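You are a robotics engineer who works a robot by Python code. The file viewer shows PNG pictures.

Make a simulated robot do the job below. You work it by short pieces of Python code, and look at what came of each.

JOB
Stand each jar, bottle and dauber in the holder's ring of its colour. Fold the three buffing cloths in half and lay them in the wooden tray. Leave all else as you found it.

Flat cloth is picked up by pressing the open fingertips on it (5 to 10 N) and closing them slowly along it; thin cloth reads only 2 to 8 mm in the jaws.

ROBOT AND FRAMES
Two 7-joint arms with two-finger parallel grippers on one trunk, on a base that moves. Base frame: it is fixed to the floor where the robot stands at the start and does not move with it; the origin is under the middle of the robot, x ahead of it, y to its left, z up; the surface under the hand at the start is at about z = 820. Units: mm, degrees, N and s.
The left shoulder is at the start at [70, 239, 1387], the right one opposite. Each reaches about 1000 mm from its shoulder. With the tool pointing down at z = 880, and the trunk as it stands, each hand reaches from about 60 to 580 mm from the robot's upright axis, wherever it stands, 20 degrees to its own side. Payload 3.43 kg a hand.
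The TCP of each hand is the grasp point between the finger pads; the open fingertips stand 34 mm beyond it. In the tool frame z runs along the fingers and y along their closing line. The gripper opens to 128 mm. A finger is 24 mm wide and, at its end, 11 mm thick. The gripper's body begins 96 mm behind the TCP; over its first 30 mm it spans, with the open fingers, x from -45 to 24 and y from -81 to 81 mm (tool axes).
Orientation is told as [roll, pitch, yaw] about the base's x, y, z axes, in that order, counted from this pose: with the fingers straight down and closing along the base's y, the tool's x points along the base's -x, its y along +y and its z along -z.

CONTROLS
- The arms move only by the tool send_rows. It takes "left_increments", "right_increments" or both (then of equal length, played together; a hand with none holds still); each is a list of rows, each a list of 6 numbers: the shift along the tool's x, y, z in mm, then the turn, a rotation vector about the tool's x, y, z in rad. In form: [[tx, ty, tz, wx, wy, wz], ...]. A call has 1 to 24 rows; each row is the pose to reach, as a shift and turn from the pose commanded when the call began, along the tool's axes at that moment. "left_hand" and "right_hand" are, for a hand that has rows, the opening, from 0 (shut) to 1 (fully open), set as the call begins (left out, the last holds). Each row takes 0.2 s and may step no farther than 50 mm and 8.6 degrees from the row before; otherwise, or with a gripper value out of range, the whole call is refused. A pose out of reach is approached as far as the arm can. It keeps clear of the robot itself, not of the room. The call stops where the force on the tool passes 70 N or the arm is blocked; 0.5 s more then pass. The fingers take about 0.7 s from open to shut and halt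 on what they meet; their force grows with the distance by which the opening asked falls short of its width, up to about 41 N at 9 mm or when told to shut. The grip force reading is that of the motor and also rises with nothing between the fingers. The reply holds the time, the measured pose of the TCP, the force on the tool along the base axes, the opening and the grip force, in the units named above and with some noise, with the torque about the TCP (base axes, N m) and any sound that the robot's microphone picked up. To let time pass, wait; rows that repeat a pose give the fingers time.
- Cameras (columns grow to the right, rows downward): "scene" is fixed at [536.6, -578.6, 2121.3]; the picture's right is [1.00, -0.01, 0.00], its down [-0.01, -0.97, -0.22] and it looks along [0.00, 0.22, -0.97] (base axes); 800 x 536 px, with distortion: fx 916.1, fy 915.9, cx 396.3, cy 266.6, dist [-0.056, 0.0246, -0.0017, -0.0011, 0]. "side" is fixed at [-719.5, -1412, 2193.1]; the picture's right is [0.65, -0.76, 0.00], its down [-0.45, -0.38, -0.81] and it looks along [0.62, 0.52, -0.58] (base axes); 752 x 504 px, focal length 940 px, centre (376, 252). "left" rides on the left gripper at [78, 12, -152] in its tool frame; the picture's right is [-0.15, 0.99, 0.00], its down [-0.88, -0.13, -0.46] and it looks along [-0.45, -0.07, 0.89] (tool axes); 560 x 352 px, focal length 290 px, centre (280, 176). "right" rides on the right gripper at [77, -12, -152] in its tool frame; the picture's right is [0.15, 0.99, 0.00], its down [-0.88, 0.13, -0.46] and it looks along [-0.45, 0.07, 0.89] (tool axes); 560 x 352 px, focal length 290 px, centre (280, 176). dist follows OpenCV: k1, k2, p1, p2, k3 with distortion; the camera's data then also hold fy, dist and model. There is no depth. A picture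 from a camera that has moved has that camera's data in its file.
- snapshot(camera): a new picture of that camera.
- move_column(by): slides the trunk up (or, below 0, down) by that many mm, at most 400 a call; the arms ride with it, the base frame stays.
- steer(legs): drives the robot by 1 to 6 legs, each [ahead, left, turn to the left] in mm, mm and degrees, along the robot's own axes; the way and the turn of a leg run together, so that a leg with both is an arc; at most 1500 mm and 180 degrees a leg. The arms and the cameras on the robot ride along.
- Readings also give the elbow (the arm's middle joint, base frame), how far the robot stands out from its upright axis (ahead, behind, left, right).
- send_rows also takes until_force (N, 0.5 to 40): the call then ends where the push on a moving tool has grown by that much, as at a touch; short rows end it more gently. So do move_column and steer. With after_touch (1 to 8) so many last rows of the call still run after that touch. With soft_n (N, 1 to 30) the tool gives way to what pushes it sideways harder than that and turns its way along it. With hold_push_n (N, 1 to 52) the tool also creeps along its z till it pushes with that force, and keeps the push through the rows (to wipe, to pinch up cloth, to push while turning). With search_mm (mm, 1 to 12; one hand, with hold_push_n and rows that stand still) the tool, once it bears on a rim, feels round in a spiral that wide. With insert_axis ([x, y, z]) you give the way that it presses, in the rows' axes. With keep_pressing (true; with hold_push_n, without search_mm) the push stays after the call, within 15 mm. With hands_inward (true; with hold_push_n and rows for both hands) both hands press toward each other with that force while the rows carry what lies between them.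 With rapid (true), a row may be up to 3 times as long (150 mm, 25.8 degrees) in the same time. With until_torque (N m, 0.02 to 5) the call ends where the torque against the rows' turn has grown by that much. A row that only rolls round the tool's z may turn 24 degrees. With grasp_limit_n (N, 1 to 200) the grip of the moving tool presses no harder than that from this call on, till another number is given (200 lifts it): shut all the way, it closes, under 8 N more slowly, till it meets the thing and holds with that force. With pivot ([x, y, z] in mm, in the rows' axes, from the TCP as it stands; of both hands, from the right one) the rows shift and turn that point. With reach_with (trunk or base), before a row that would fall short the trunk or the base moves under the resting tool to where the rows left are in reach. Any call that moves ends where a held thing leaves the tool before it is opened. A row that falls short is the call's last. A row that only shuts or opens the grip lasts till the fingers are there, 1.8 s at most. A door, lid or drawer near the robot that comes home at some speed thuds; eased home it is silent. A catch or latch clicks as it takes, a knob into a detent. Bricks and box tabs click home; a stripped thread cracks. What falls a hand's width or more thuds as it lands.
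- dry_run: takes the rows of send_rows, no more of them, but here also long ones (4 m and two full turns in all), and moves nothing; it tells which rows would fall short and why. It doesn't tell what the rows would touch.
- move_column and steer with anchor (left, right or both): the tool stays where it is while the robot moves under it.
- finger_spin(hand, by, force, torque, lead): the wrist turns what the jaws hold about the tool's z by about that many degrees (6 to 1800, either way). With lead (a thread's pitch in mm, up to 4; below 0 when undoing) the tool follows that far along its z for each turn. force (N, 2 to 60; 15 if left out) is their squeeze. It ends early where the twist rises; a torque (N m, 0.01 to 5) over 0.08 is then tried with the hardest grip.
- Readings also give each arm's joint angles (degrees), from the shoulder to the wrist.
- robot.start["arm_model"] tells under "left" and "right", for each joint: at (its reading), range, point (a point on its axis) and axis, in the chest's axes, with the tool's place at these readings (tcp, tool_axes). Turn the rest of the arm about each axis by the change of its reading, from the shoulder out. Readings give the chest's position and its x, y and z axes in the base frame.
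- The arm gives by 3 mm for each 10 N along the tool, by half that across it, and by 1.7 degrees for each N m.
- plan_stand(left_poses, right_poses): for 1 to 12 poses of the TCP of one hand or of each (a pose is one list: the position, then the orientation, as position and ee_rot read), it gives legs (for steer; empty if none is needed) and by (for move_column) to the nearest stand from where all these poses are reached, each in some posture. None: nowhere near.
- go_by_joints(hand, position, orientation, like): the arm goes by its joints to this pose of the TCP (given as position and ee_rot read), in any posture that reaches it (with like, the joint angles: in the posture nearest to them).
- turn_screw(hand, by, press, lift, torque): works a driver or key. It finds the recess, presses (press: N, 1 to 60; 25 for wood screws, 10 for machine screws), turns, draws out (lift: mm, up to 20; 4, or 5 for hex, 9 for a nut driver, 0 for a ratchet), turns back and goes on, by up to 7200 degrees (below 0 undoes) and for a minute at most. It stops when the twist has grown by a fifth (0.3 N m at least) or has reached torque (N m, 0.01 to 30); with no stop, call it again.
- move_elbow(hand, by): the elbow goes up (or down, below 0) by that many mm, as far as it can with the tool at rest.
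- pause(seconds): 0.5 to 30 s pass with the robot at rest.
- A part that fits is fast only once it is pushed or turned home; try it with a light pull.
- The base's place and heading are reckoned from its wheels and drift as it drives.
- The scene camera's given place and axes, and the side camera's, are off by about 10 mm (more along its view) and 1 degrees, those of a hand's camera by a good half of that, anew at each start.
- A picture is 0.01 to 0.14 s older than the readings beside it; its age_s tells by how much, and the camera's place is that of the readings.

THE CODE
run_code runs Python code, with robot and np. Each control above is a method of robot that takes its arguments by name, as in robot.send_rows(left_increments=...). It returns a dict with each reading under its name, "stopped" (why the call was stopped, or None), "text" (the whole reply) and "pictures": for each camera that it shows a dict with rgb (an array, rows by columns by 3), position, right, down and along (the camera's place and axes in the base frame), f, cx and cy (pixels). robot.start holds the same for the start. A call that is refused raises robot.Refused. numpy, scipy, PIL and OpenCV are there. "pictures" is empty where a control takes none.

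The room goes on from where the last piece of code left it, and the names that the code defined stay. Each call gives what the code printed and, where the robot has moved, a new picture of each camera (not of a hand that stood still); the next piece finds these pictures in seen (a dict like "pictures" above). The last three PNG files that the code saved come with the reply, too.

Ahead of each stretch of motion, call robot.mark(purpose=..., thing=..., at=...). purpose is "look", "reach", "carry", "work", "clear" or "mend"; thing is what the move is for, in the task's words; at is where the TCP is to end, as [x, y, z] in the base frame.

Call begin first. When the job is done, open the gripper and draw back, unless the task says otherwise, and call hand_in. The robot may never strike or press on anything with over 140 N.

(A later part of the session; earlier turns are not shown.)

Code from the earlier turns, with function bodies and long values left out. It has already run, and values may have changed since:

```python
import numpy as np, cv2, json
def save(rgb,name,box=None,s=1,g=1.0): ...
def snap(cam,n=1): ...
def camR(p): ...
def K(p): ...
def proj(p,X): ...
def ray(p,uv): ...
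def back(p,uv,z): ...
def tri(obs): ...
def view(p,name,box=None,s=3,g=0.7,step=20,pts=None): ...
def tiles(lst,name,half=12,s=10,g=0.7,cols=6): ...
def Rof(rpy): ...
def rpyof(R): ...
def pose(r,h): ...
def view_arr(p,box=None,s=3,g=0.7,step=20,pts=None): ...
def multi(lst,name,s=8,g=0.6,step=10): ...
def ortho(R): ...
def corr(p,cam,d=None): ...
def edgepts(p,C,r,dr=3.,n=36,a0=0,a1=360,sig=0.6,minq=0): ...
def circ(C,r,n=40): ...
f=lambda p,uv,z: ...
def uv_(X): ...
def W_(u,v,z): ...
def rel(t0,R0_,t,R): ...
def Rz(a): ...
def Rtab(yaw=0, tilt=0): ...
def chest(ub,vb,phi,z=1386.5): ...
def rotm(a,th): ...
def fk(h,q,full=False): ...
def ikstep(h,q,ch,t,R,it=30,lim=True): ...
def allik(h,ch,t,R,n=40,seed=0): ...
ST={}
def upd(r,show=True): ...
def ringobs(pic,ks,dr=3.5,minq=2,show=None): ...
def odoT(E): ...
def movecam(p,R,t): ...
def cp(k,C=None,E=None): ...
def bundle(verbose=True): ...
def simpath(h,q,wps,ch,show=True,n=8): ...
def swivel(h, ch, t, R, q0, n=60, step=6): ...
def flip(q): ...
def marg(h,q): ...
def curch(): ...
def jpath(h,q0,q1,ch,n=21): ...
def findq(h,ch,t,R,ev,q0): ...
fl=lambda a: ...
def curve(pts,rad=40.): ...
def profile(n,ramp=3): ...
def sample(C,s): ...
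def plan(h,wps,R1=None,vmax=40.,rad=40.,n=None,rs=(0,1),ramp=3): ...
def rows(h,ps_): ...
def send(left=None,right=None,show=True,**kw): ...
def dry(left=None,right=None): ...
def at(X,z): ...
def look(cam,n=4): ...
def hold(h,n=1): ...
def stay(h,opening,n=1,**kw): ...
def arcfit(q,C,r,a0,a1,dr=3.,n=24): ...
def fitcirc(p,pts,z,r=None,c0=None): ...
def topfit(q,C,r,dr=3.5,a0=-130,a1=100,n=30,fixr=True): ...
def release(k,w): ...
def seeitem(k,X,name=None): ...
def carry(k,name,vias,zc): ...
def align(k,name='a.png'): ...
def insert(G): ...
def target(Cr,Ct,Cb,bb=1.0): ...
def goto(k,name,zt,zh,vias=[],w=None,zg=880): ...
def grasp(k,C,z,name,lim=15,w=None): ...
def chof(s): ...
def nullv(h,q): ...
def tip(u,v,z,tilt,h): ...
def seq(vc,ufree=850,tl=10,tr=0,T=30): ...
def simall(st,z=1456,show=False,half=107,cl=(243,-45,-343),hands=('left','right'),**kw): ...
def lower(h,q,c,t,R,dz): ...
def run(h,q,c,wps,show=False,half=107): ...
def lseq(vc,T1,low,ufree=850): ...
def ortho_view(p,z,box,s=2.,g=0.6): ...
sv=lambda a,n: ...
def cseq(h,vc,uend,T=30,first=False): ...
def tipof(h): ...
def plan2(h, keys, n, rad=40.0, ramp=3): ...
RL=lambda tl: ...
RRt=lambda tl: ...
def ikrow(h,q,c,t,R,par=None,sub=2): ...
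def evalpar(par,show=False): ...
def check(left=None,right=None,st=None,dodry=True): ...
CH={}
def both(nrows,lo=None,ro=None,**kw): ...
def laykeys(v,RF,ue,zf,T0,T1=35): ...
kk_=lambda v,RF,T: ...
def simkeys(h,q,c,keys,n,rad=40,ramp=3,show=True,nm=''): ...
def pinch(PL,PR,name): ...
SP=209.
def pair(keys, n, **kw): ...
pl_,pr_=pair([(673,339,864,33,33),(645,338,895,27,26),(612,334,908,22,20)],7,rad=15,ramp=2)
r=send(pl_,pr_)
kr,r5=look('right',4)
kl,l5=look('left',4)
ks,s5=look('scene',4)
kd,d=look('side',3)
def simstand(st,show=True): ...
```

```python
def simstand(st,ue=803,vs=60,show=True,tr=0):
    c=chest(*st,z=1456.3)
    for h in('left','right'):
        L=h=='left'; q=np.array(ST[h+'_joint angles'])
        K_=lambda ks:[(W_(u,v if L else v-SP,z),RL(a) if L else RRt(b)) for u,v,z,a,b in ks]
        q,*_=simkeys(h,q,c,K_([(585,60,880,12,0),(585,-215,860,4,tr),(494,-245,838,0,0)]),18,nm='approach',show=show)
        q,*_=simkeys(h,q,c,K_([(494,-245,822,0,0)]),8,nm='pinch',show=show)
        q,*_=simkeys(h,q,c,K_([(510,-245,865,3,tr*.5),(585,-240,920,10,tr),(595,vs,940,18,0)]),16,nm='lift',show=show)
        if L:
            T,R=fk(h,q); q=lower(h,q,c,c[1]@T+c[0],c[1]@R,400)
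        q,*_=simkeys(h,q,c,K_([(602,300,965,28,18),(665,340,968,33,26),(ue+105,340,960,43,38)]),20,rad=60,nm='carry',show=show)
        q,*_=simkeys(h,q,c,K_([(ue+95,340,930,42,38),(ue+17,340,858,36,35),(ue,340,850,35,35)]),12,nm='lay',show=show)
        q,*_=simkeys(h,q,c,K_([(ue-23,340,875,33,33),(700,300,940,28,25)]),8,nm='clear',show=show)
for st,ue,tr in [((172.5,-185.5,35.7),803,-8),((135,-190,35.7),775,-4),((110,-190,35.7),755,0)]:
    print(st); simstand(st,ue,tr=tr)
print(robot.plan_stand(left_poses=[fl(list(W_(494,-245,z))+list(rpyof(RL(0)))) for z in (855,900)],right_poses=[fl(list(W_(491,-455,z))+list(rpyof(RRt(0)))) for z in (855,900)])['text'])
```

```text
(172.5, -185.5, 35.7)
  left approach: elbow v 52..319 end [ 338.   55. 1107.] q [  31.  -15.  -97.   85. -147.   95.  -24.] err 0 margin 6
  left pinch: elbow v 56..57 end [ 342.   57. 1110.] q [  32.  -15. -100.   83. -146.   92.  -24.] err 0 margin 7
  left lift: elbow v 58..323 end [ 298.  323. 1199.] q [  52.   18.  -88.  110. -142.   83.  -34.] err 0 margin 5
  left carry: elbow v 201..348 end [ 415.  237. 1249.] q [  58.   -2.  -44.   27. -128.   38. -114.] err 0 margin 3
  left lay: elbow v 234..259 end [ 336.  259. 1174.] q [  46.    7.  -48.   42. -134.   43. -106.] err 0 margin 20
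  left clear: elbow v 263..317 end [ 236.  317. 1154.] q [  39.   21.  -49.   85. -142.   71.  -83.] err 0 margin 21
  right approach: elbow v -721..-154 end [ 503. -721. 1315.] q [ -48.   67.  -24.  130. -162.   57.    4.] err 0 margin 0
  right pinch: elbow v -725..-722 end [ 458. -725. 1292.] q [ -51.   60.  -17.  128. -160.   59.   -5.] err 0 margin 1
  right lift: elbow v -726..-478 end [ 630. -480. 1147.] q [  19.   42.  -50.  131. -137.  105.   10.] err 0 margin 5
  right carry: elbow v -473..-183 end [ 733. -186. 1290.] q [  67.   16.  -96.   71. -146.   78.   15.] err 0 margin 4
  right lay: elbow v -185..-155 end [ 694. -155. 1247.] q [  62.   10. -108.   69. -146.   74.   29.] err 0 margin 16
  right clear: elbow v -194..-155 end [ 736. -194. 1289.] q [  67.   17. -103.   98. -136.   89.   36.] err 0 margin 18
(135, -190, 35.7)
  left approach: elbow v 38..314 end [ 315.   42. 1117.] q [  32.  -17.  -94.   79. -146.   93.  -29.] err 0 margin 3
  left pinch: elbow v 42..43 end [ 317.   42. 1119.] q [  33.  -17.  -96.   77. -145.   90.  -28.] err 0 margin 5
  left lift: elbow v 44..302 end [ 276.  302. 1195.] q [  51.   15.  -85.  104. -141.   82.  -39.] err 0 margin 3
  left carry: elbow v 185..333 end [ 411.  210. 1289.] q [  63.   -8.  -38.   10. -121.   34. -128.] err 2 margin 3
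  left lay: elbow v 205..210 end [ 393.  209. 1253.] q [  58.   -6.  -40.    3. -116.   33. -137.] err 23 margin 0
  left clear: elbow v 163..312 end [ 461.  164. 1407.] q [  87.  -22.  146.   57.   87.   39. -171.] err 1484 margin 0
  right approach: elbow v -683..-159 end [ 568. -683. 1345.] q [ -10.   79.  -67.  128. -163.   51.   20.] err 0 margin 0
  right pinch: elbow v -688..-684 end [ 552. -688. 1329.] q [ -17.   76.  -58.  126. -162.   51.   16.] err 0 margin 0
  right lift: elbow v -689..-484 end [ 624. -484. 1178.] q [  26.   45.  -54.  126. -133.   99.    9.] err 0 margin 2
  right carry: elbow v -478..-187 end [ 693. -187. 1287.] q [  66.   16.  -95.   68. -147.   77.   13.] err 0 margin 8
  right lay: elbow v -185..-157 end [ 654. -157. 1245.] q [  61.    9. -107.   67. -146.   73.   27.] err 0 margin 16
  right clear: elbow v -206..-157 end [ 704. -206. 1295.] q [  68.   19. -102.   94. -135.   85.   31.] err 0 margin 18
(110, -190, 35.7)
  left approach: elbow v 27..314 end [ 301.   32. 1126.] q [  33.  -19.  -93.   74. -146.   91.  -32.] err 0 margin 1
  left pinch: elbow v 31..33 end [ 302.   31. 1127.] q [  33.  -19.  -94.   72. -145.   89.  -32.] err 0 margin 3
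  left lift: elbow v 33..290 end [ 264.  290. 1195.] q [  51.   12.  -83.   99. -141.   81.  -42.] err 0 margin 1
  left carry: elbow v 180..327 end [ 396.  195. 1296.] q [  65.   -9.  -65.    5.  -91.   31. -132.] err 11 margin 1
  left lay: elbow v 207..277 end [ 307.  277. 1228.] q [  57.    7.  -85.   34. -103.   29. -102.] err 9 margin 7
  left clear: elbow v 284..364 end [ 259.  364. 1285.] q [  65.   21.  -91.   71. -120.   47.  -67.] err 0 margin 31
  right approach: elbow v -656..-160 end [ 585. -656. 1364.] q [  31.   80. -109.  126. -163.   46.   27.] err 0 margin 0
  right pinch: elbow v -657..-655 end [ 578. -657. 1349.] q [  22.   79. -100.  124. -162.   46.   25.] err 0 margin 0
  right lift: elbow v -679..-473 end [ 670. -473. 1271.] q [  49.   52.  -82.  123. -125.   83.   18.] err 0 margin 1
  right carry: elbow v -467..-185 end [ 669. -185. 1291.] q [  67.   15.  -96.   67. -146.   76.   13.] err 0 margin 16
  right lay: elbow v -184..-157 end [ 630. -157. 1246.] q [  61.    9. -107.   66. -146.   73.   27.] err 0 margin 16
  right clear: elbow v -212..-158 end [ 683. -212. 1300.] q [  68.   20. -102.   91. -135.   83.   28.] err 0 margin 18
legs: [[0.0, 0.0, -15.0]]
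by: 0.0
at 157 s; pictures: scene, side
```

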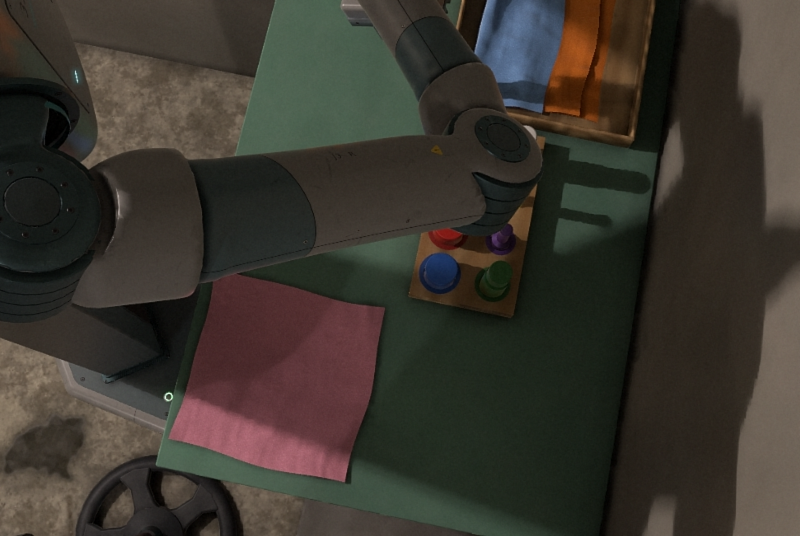

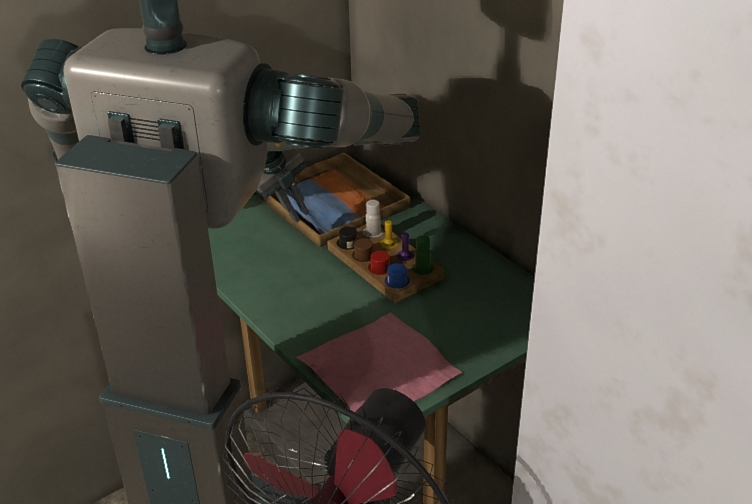

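```python
BC=np.array(list(ST['robot x, y, heading'][:2])+[0.])
def turnpose(p,R,a): return BC+Rz(a)@(p-BC),Rz(a)@R
TA=22.
def preview():
    c0=chest(172.5,-185.5,35.7,z=1456.3); c1=chest(172.5,-185.5,35.7-TA,z=1456.3)
    for h in('left','right'):
        L=h=='left'; q=np.array(ST[h+'_joint angles'])
        K_=lambda ks:[(W_(u,v if L else v-SP,z),RL(a) if L else RRt(b)) for u,v,z,a,b in ks]
        q,*_=simkeys(h,q,c0,K_([(570,150,885,12,4)])+[turnpose(*K_([(497,-245,852,3,0)])[0],TA)],16,nm='approach')
        q,*_=simkeys(h,q,c1,K_([(494,-245,822,0,0)]),9,nm='pinch')
        q,*_=simkeys(h,q,c1,K_([(498,-245,865,4,0),(545,-245,940,13,0)]),9,nm='lift')
        for vs in ((100,120) if L else (100,)):
            q2,*_=simkeys(h,q,c0,K_([(585,vs,955,19,4)]),10,nm='shift')
            if L:
                T,R=fk(h,q2); q2=lower(h,q2,c0,c0[1]@T+c0[0],c0[1]@R,400)
            q2,*_=simkeys(h,q2,c0,K_([(600,290,965,28,18),(675,340,968,34,26),(900,340,960,44,38)]),20,rad=60,nm='carry')
            q2,*_=simkeys(h,q2,c0,K_([(898,340,930,44,38),(820,340,858,38,35),(803,340,850,37,35)]),12,nm='lay')
preview()
```

```text
left approach: elbow v 145..319 end [ 297.  157. 1097.] q [  33.   -0.  -90.  100. -150.   98.   -9.] err 0 margin 6
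  left pinch: elbow v 87..88 end [ 432.   87. 1107.] q [  35.   -1.  -94.   95. -144.   92.   -7.] err 0 margin 14
  left lift: elbow v 88..92 end [ 509.   91. 1178.] q [  50.   -2.  -98.  109. -143.  100.    6.] err 0 margin 13
  left shift: elbow v 204..372 end [ 305.  372. 1271.] q [  64.   23. -100.  114. -138.   73.  -27.] err 0 margin 15
  left carry: elbow v 203..324 end [ 397.  242. 1227.] q [  54.   -0.  -40.   34. -133.   40. -112.] err 0 margin 3
  left lay: elbow v 235..251 end [ 329.  251. 1162.] q [  43.    6.  -42.   43. -137.   42. -109.] err 0 margin 21
  left shift: elbow v 204..382 end [ 294.  382. 1277.] q [  64.   25. -100.  113. -137.   72.  -29.] err 0 margin 15
  left carry: elbow v 198..313 end [ 398.  238. 1225.] q [  54.   -1.  -37.   34. -135.   41. -113.] err 0 margin 3
  left lay: elbow v 232..246 end [ 330.  246. 1159.] q [  43.    5.  -39.   43. -139.   43. -110.] err 0 margin 20
  right approach: elbow v -551..-153 end [ 714. -551. 1317.] q [  52.   64. -120.  129. -151.   60.   12.] err 0 margin 12
  right pinch: elbow v -727..-721 end [ 531. -722. 1295.] q [  46.   63. -116.  125. -153.   58.   11.] err 0 margin 10
  right lift: elbow v -753..-724 end [ 525. -753. 1367.] q [  60.   71. -111.  136. -135.   66.    1.] err 0 margin 7
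  right shift: elbow v -575..-381 end [ 759. -381. 1284.] q [  60.   42. -101.  132. -130.   86.   40.] err 0 margin 6
  right carry: elbow v -374..-161 end [ 739. -176. 1314.] q [  71.   16. -104.   72. -141.   76.   20.] err 0 margin 12
  right lay: elbow v -176..-152 end [ 695. -152. 1250.] q [  62.    9. -109.   69. -145.   74.   30.] err 0 margin 17
at 157 s; pictures: none, as the robot has not moved
```

```python
c0=chest(172.5,-185.5,35.7,z=1456.3); c1=chest(172.5,-185.5,35.7-TA,z=1456.3); h='left'
K_=lambda ks:[(W_(u,v,z),RL(a)) for u,v,z,a in ks]
q=np.array(ST['left_joint angles'])
q,*_=simkeys(h,q,c0,K_([(570,150,885,12)])+[turnpose(*K_([(497,-245,852,3)])[0],TA)],16,show=False)
q0,*_=simkeys(h,q,c1,K_([(494,-245,822,0)]),9,show=False)
for zl,tl in ((940,13),(925,13),(925,20),(910,16)):
  q,*_=simkeys(h,q0,c1,K_([(498,-245,865,tl*.35),(545,-245,zl,tl)]),8,show=False)
  for vs,us in ((20,590),(50,600),(70,605)):
    q2,m1,_=simkeys(h,q,c0,K_([(us,vs,935,18)]),9,show=False)
    T,R=fk(h,q2); q2=lower(h,q2,c0,c0[1]@T+c0[0],c0[1]@R,400); o=[]
    for ks in ([(605,290,955,28),(675,340,962,34),(900,340,960,44)],[(612,255,975,32),(700,315,985,38),(900,340,965,44)],[(625,170,1010,36),(760,290,1035,44),(900,340,965,44)]):
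        q3,m2,e=simkeys(h,q2,c0,K_(ks),19,rad=60,show=False); o.append((round(m2),round(e)))
    print(zl,tl,vs,round(m1),o)
```

```text
940 13 20 315 [(363, 0), (359, 0), (350, 0)]
940 13 50 332 [(347, 0), (342, 0), (335, 0)]
940 13 70 342 [(339, 0), (334, 0), (327, 0)]
925 13 20 315 [(362, 0), (358, 0), (349, 0)]
925 13 50 331 [(348, 0), (343, 0), (335, 0)]
925 13 70 342 [(338, 0), (333, 0), (326, 0)]
925 20 20 318 [(363, 0), (358, 0), (349, 0)]
925 20 50 335 [(348, 0), (342, 0), (335, 0)]
925 20 70 346 [(338, 0), (332, 0), (326, 0)]
910 16 20 317 [(362, 0), (358, 0), (349, 0)]
910 16 50 334 [(348, 0), (343, 0), (336, 0)]
910 16 70 344 [(338, 0), (333, 0), (326, 0)]
at 157 s; pictures: none, as the robot has not moved
```

```python
n=17
pl_=plan2('left',[(W_(570,150,885),RL(12)),turnpose(W_(497,-245,854),RL(3),TA)],n)
pr_=plan2('right',[(W_(568,150-SP-2,885),RRt(4)),turnpose(W_(494,-456,854),RRt(0),TA)],n)
assert check(pl_,pr_) and CH['left']['ev']<330 and max(CH[h]['step'] for h in CH)<49
robot.mark(purpose='reach',thing='pink buffing cloth',at=fl(W_(491,-455,856)))
r=send(pl_,pr_,left_hand=58/128,right_hand=58/128)
assert r['stopped'] is None
r=upd(robot.steer(legs=[[0.,0.,-TA]])); print(r['robot x, y, heading'])
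kr,r5=look('right',4); kl,l5=look('left',4)
sv(np.vstack([ortho_view(l5,821.5,(330,680,-330,-180),3.,0.6),ortho_view(r5,821.5,(330,680,-520,-360),3.,0.6)]),'a.png')
```

```text
left: step 33mm 2.8deg ikerr 0 elbow v 148..321 end [ 301.  160. 1098.] q [  33.   -0.  -90.  100. -149.   99.   -8.] hand vmax 375 umax 648 zmin 852
right: step 32mm 2.8deg ikerr 0 elbow v -554..-151 end [ 712. -554. 1320.] q [  53.   65. -120.  130. -152.   60.   12.] hand vmax 220 umax 656 zmin 854
gap 6.0
every row is in reach
t=161.8 stopped=None chest z=1458.3 {"left joints allow a turn about the tool's z of": [210.0, -190.0], "right joints allow a turn about the tool's z of": [180.0, -200.0]}
  left: uvz=[493.9, -119.6, 887.1] err=[-0.2, 0.2, -0.9] rot=[-3.0, -0.3, 98.8] F=[0.2, -0.2, 0.7] M=[0.05, 0.05, -0.02] w=58.4 gf=0.1
     q=[39.4, -0.5, -96.9, 100.3, -143.9, 94.2, -1.9] elbow=[326.0, 177.0, 1125.0]
  right: uvz=[571.7, -316.1, 887.1] err=[-0.2, -0.2, -0.9] rot=[0.0, 0.4, -81.0] F=[0.4, 0.3, 0.1] M=[-0.07, 0.09, 0.0] w=57.7 gf=0.0
     q=[53.5, 64.7, -121.3, 129.9, -152.1, 59.1, 12.7] elbow=[712.0, -554.0, 1321.0]
t=163.5 stopped=None
 left: uvz=[495.3, -246.6, 886.9] rot=[-3.0, -0.3, 76.6] F=[0.7, -0.1, 0.0] w=58.4 gf=0.0 q=[39.4, -0.5, -96.9, 100.4, -143.9, 94.2, -1.9] elbow=[452.0, 91.0, 1126.0]
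 right: uvz=[492.8, -457.6, 887.6] rot=[-0.1, 0.4, -103.3] F=[0.6, 0.1, 0.6] w=57.7 gf=0.0 q=[53.6, 64.5, -121.2, 130.0, -151.8, 59.2, 12.6] elbow=[533.0, -731.0, 1321.0]
 chest=[127.7, -220.8, 1458.3]
[125.3, -214.8, 0.5]
at 164 s; pictures: scene, right, left, side, a.png
```

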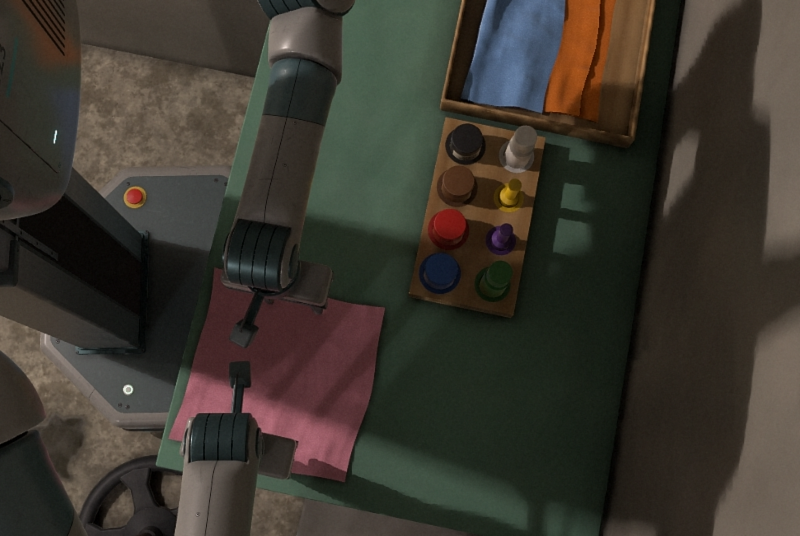

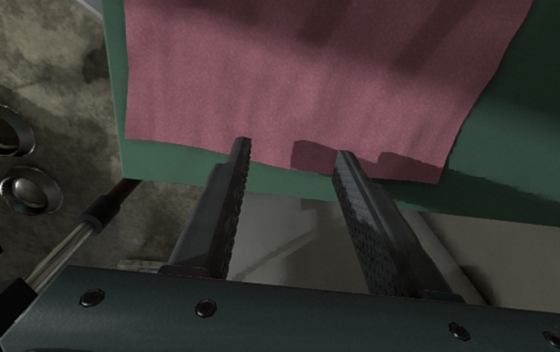

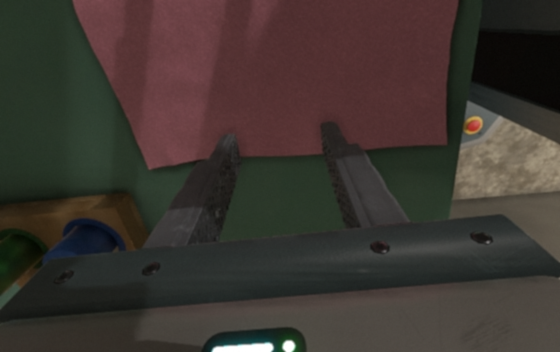

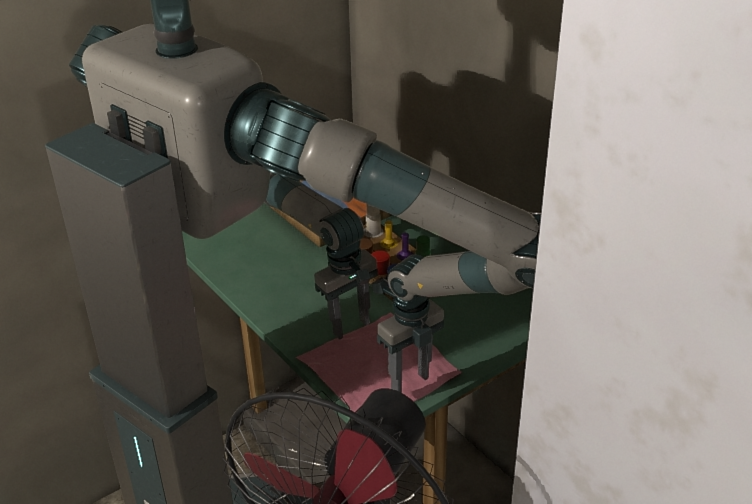

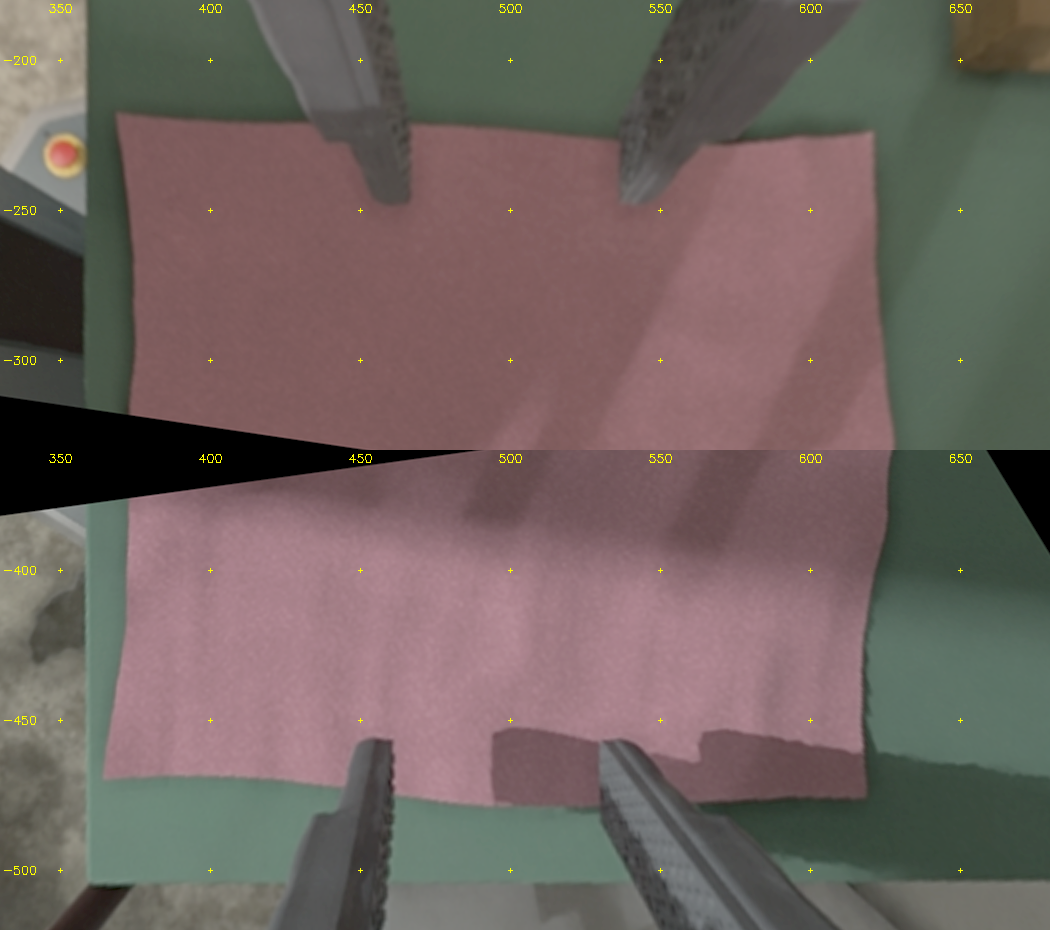

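```python
r=pinch((496.8,-246),(491.8,-455.5),'pink buffing cloth')
kr,r5=look('right',4); kl,l5=look('left',4)
sv(np.vstack([ortho_view(l5,821.5,(330,680,-350,-195),3.,0.6),ortho_view(r5,821.5,(330,680,-505,-350),3.,0.6)]),'a.png')
```

```text
t=165.3 stopped=None chest z=1458.2 {'left_mean force': [0.18, 0.57, 7.19], 'right_mean force': [1.28, -0.91, 6.44], "left joints allow a turn about the tool's z of": [200.0, -200.0], "right joints allow a turn about the tool's z of": [180.0, -200.0]}
  left: uvz=[496.8, -246.7, 855.2] err=[0.0, -0.7, -6.8] rot=[0.0, 0.0, 77.2] F=[-0.1, 0.9, 6.4] M=[0.12, 0.01, 0.02] w=58.4 gf=0.0
     q=[38.3, -0.6, -96.8, 94.3, -142.1, 89.6, -4.9] elbow=[446.0, 87.0, 1120.0]
  right: uvz=[492.1, -455.7, 855.7] err=[0.3, -0.2, -6.3] rot=[0.0, -0.2, -102.7] F=[0.6, -1.0, 8.0] M=[-0.14, 0.06, 0.01] w=57.7 gf=0.5
     q=[50.3, 61.4, -120.6, 125.1, -153.5, 57.7, 13.3] elbow=[537.0, -718.0, 1299.0]
t=170.2 stopped=None
  left: uvz=[498.3, -247.8, 855.5] rot=[-0.2, 0.4, 77.1] F=[2.4, -3.1, 9.1] M=[-0.13, 0.01, -0.02] w=3.6 gf=18.7 elbow=[446.0, 88.0, 1121.0]
  right: uvz=[491.9, -454.6, 855.9] rot=[-0.2, 0.3, -102.8] F=[1.4, 2.3, 7.3] M=[0.07, 0.07, 0.05] w=3.5 gf=21.6 elbow=[536.0, -719.0, 1300.0]
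at 170 s; pictures: scene, right, left, side, a.png
```

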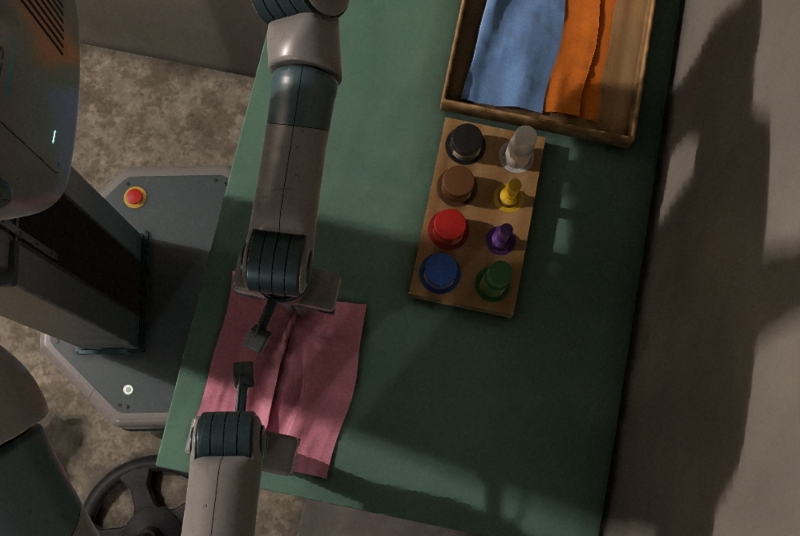

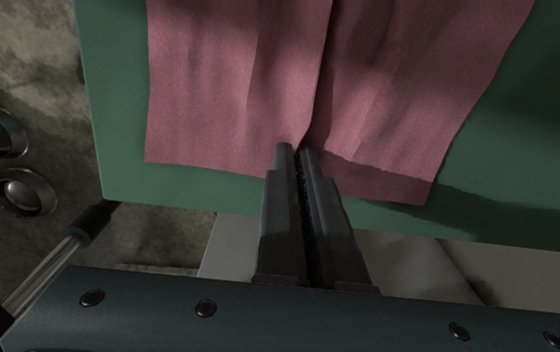

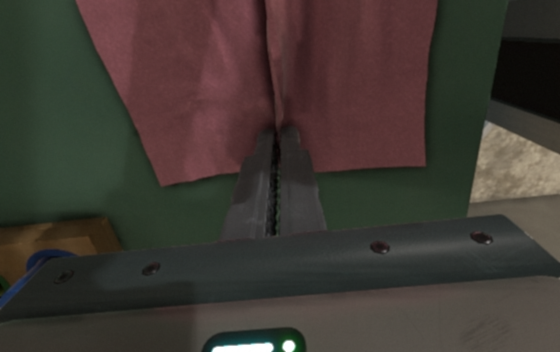

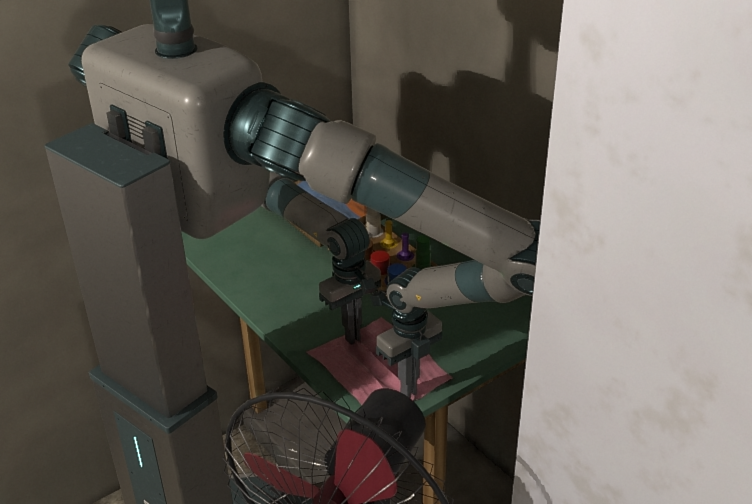

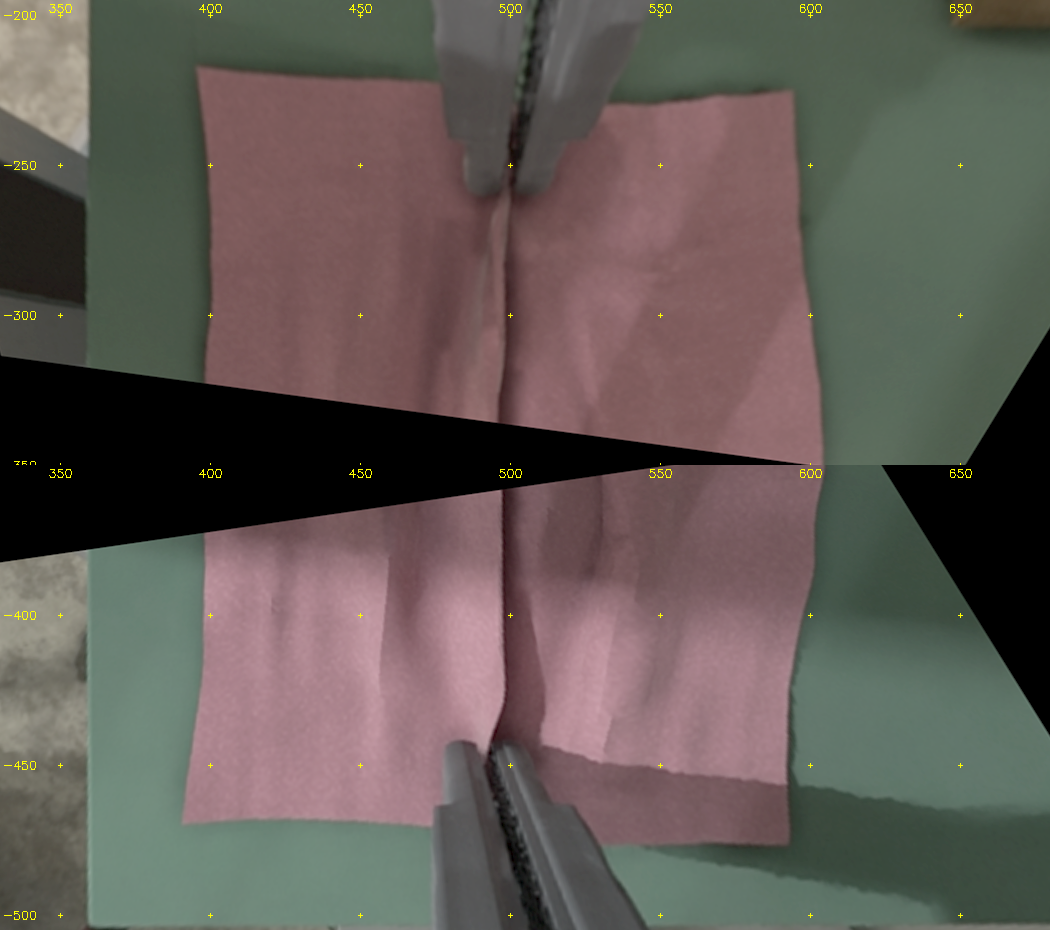

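```python
SP=205.
pl_,pr_=pair([(499,-248.5,865,4,0),(548,-248.5,940,13,0)],9)
assert check(pl_,pr_) and CH['right']['err']<2
robot.mark(purpose='work',thing='pink buffing cloth (lift by its middle line, folding it in half)',at=fl(pr_[-1][0]))
r=send(pl_,pr_)
kd,d=look('side',3); view(d,'a.png',(290,220,490,400),6,0.6,0)
kr,r5=look('right',3); kl,l5=look('left',3); multi([(l5,(190,0,390,220)),(r5,(190,0,390,220))],'b.png',4,0.55,0)
```

```text
left: step 21mm 2.2deg ikerr 0 elbow v 88..89 end [ 513.   88. 1181.] q [  50.   -2.  -98.  109. -142.   99.    7.] hand vmax -200 umax 598 zmin 825
right: step 21mm 0.2deg ikerr 0 elbow v -751..-722 end [ 533. -751. 1371.] q [  65.   70. -116.  136. -135.   65.    2.] hand vmax -354 umax 627 zmin 826
gap 6.0
every row is in reach
t=172.6 stopped=None chest z=1458.3 {"left joints allow a turn about the tool's z of": [210.0, -190.0], "right joints allow a turn about the tool's z of": [180.0, -180.0]}
  left: uvz=[539.0, -248.5, 969.8] err=[-1.4, 0.0, -3.3] rot=[-12.6, -0.3, 77.0] F=[-0.5, -2.6, -0.1] M=[0.05, 0.02, -0.02] w=3.6 gf=19.4
     q=[54.4, -3.3, -102.7, 108.8, -139.3, 95.5, 10.9] elbow=[528.0, 88.0, 1205.0]
  right: uvz=[545.2, -454.3, 971.7] err=[-0.8, -0.8, -2.3] rot=[0.1, -0.1, -102.8] F=[0.7, 2.4, 0.0] M=[-0.03, 0.05, -0.01] w=3.5 gf=22.0
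     q=[64.9, 69.9, -116.3, 136.4, -136.0, 65.5, 2.6] elbow=[531.0, -749.0, 1371.0]
at 174 s; pictures: scene, right, left, side, a.png, b.png
```

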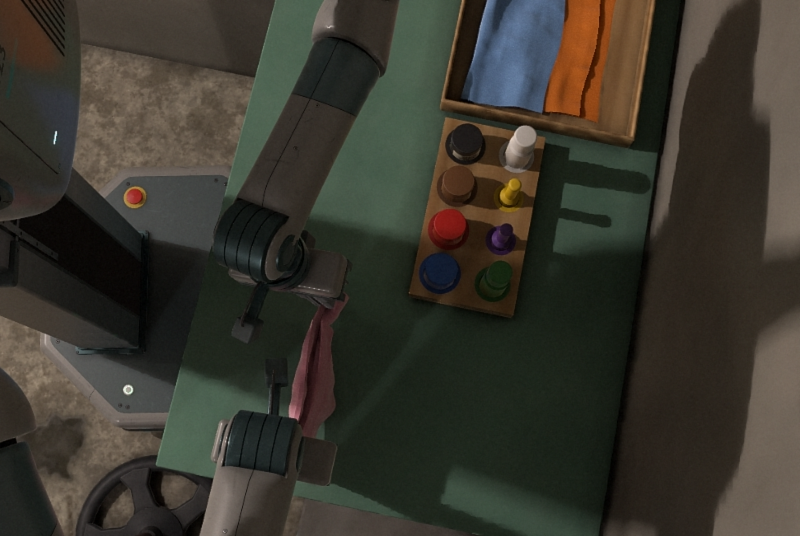

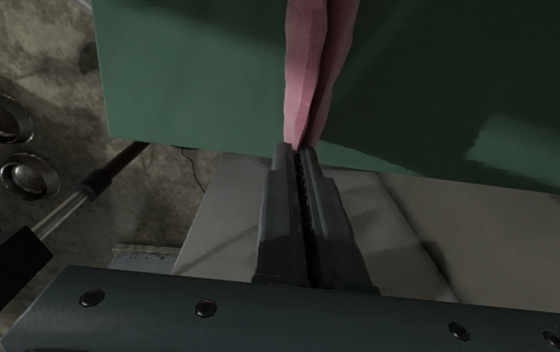

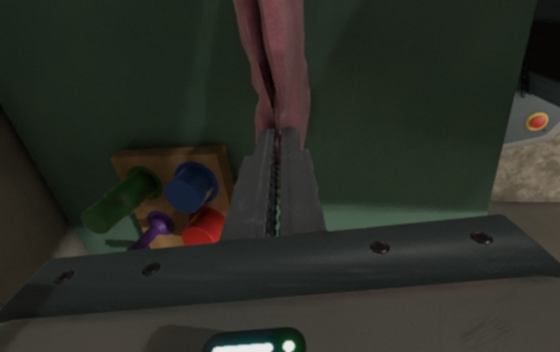

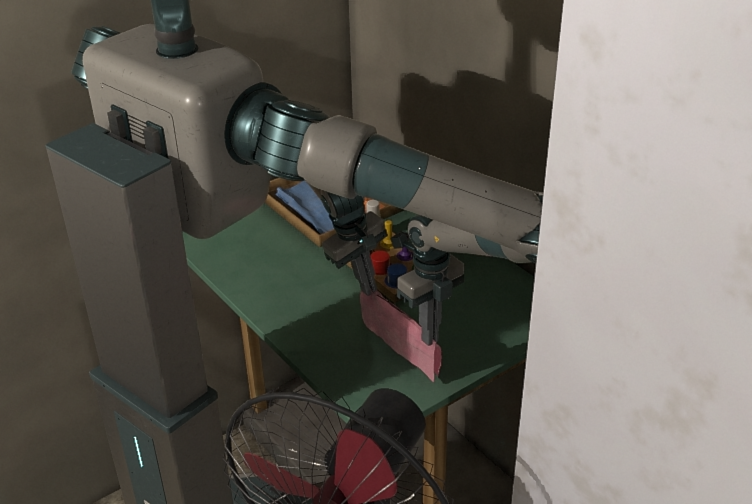

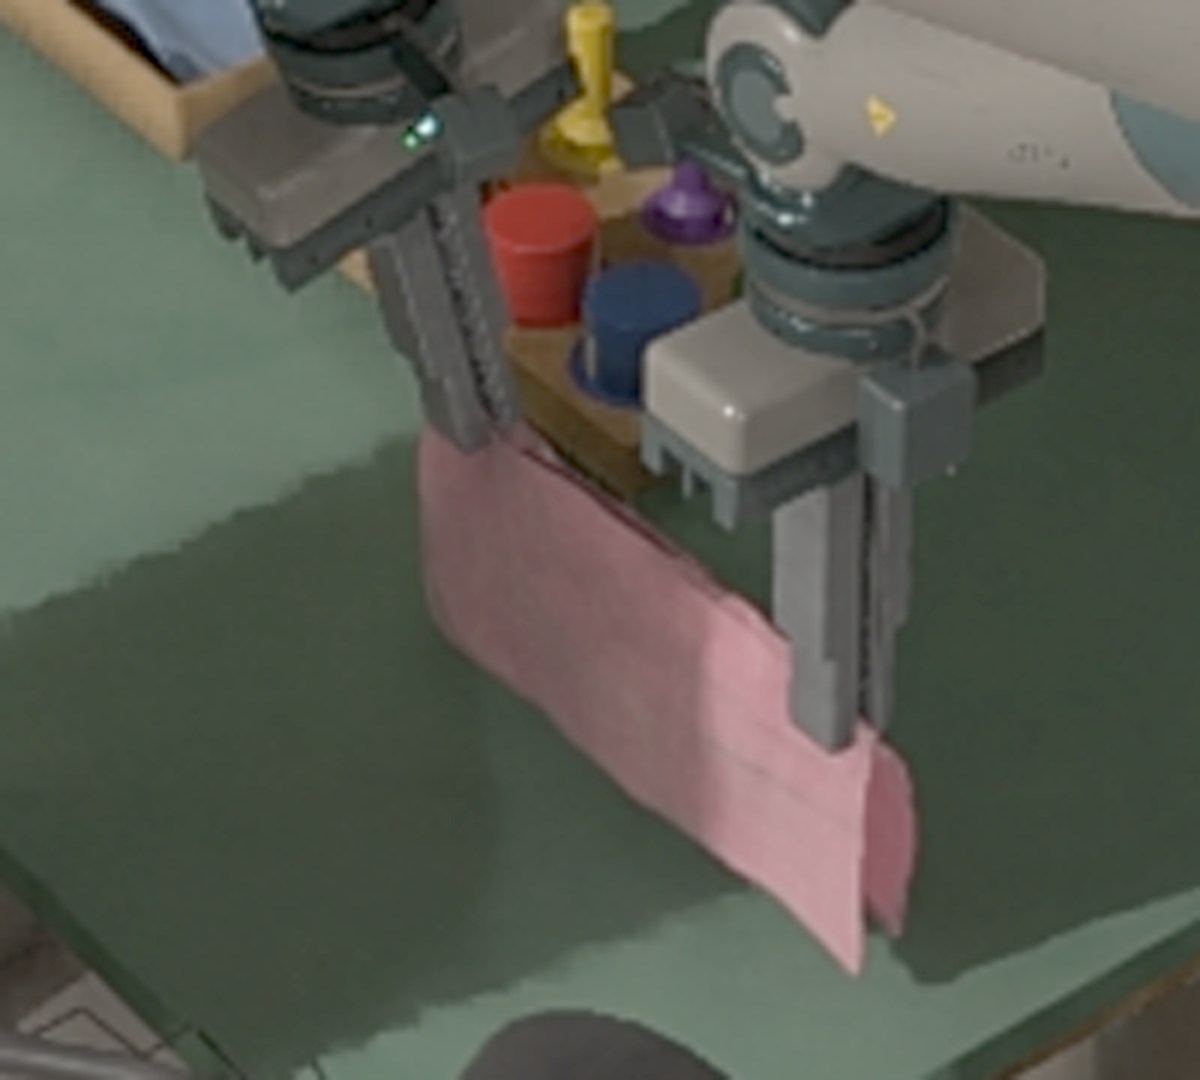

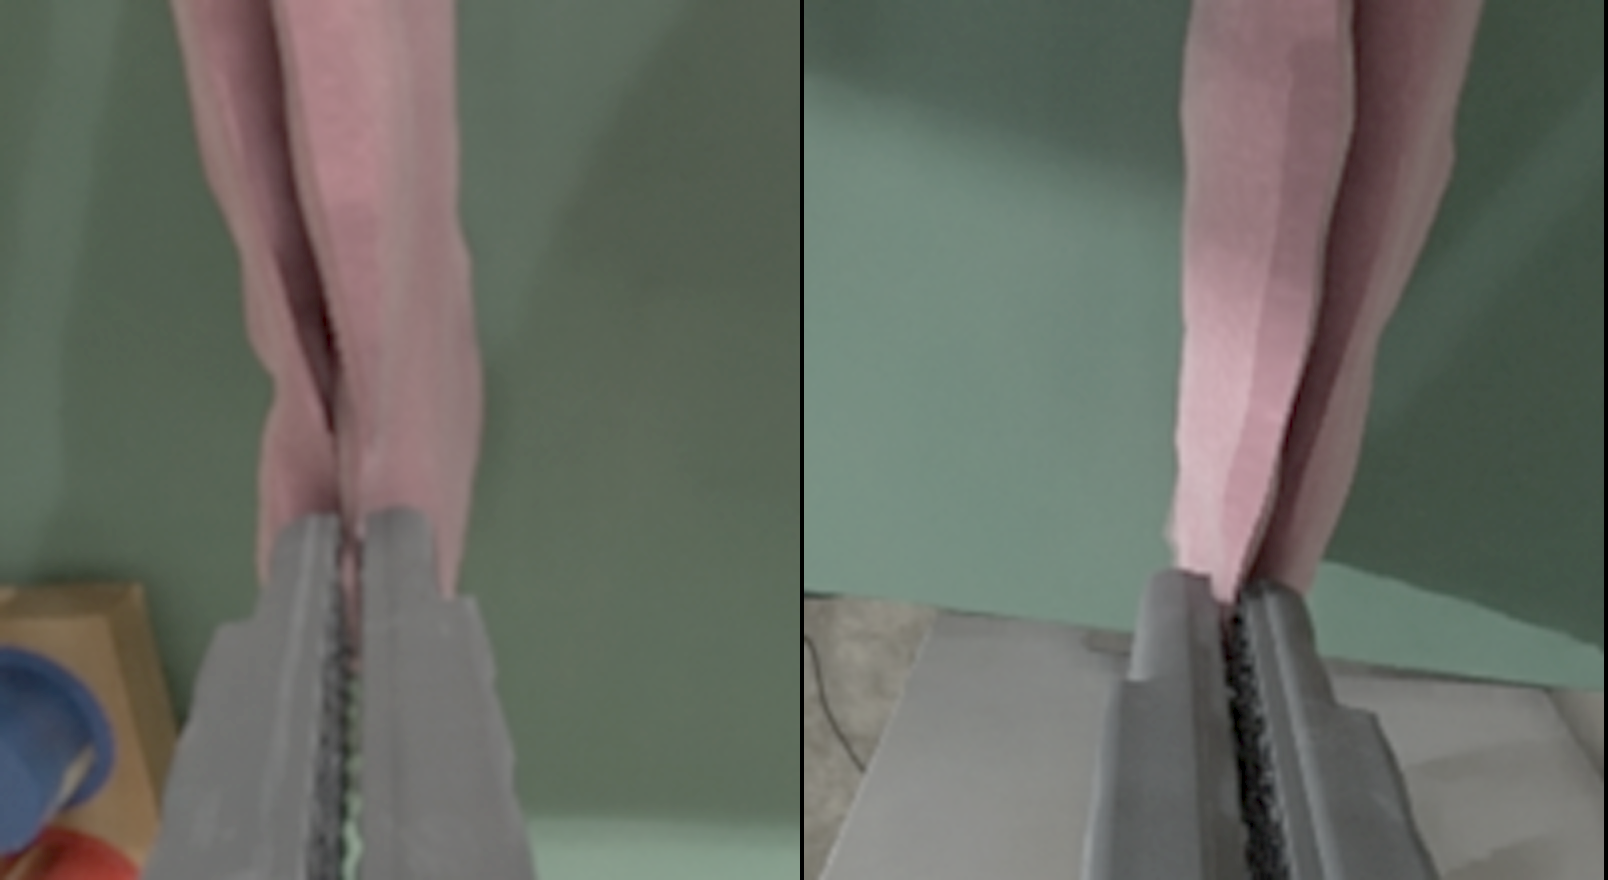

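```python
SP=204.
for phi,dv in ((35.7,0),(39,-12),(42,-12)):
    c0=chest(171,-183+dv,phi,z=1456.3)
    for h in('left','right'):
        L=h=='left'; K_=lambda ks:[(W_(u,v if L else v-SP,z),RL(a) if L else RRt(b)) for u,v,z,a,b in ks]
        q=np.array(ST[h+'_joint angles'])
        for vs in ((50,75,100) if L else (75,)):
            q2,m1,e1=simkeys(h,q,c0,K_([(598,vs,945,18,3)]),9,show=False)
            if L:
                T,R=fk(h,q2); q2=lower(h,q2,c0,c0[1]@T+c0[0],c0[1]@R,400)
            q3,m2,e2=simkeys(h,q2,c0,K_([(608,270,968,30,18),(690,335,975,36,26),(892,340,958,45,38)]),19,rad=60,show=False)
            q4,m3,e3=simkeys(h,q3,c0,K_([(888,340,928,45,38),(810,340,858,40,36),(795,340,850,38,35)]),12,show=False)
            print(phi,dv,h,vs,[round(m) for m in (m1,m2,m3)],[round(e) for e in (e1,e2,e3)],q3.round(0),q4.round(0))
```

```text
35.7 0 left 50 [338, 347, 270] [0, 0, 0] [  54.    3.  -48.   38. -130.   38. -107.] [  44.    9.  -50.   47. -133.   40. -104.]
35.7 0 left 75 [353, 337, 265] [0, 0, 0] [  53.    2.  -45.   38. -132.   39. -108.] [  43.    9.  -47.   47. -135.   41. -105.]
35.7 0 left 100 [368, 324, 258] [0, 0, 0] [  52.    1.  -41.   38. -134.   40. -110.] [  42.    8.  -43.   47. -137.   42. -107.]
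35.7 0 right 75 [-401, -161, -145] [0, 0, 0] [  72.   15. -107.   72. -140.   75.   22.] [  63.    9. -110.   69. -144.   74.   31.]
39 -12 left 50 [326, 324, 245] [0, 0, 0] [  58.   -5.  -45.   24. -123.   35. -120.] [  47.    4.  -49.   38. -129.   38. -112.]
39 -12 left 75 [341, 312, 240] [0, 0, 0] [  57.   -5.  -42.   24. -125.   36. -121.] [  46.    3.  -46.   38. -131.   39. -113.]
39 -12 left 100 [354, 302, 237] [0, 0, 0] [  57.   -5.  -39.   24. -127.   36. -122.] [  45.    3.  -43.   38. -133.   40. -114.]
39 -12 right 75 [-393, -156, -142] [0, 0, 0] [  72.   18. -107.   73. -139.   75.   24.] [  63.   11. -110.   70. -144.   74.   32.]
42 -12 left 50 [319, 315, 257] [0, 14, 25] [  64.  -13.  -67.    4.  -86.   30. -138.] [  57.    2.  -86.   29.  -95.   26. -111.]
42 -12 left 75 [333, 303, 257] [0, 14, 25] [  64.  -13.  -67.    4.  -86.   30. -138.] [  57.    2.  -86.   29.  -95.   26. -111.]
42 -12 left 100 [346, 293, 257] [0, 14, 25] [  64.  -13.  -66.    4.  -87.   30. -138.] [  57.    2.  -86.   29.  -95.   26. -111.]
42 -12 right 75 [-386, -150, -138] [0, 0, 0] [  73.   22. -107.   77. -140.   76.   26.] [  63.   15. -110.   73. -144.   75.   35.]
at 174 s; pictures: none, as the robot has not moved
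```

```python
robot.mark(purpose='carry',thing='folded pink cloth to the wooden tray',at=fl(W_(768,136,878)))
r=upd(robot.steer(legs=[[-3.0,-9.0,25.3]])); print(r['robot x, y, heading'],uv_(list(r['robot x, y, heading'][:2])+[0]))
assert r['stopped'] is None and min(r['left_grip_width'],r['right_grip_width'])>2
pl_,pr_=pair([(598,45,945,18,3)],9)
ok=check(pl_,pr_)
print('spacing',[round(float(np.linalg.norm((a[0]+34*a[1][:,2])-(b[0]+34*b[1][:,2]))),1) for a,b in zip(pl_,pr_)])
kr,r5=look('right',3); kl,l5=look('left',3)
sv(np.hstack([ortho_view(p,843.8,(560,830,-260,110),2.,0.55) for p in (l5,r5)]),'a.png')
```

```text
t=175.3 stopped=None
 left: uvz=[530.8, -89.7, 969.5] rot=[-12.6, -0.3, 102.8] F=[0.7, -1.9, -0.5] w=3.6 gf=18.8 q=[54.4, -3.3, -102.7, 108.8, -139.3, 95.5, 10.8] elbow=[374.0, 206.0, 1205.0]
 right: uvz=[625.8, -272.1, 971.5] rot=[0.1, -0.2, -77.1] F=[0.1, 2.3, 0.5] w=3.5 gf=21.9 q=[64.9, 69.8, -116.3, 136.3, -136.0, 65.5, 2.7] elbow=[741.0, -545.0, 1371.0]
 chest=[128.0, -227.6, 1458.3]
[120.7, -229.1, 26.2] [ 168.628847   -196.51873183    0.        ]
left: step 24mm 4.2deg ikerr 0 elbow v 212..324 end [ 339.  324. 1277.] q [  66.   12. -105.  108. -136.   72.  -23.] hand vmax 92 umax 636 zmin 928
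right: step 19mm 4.2deg ikerr 0 elbow v -540..-421 end [ 774. -421. 1309.] q [  62.   51. -107.  135. -133.   79.   41.] hand vmax -59 umax 708 zmin 938
gap 6.0
every row is in reach
spacing [205.2, 203.5, 201.4, 200.0, 199.7, 200.5, 202.0, 203.4, 204.0]
at 176 s; pictures: scene, right, left, side, a.png
```

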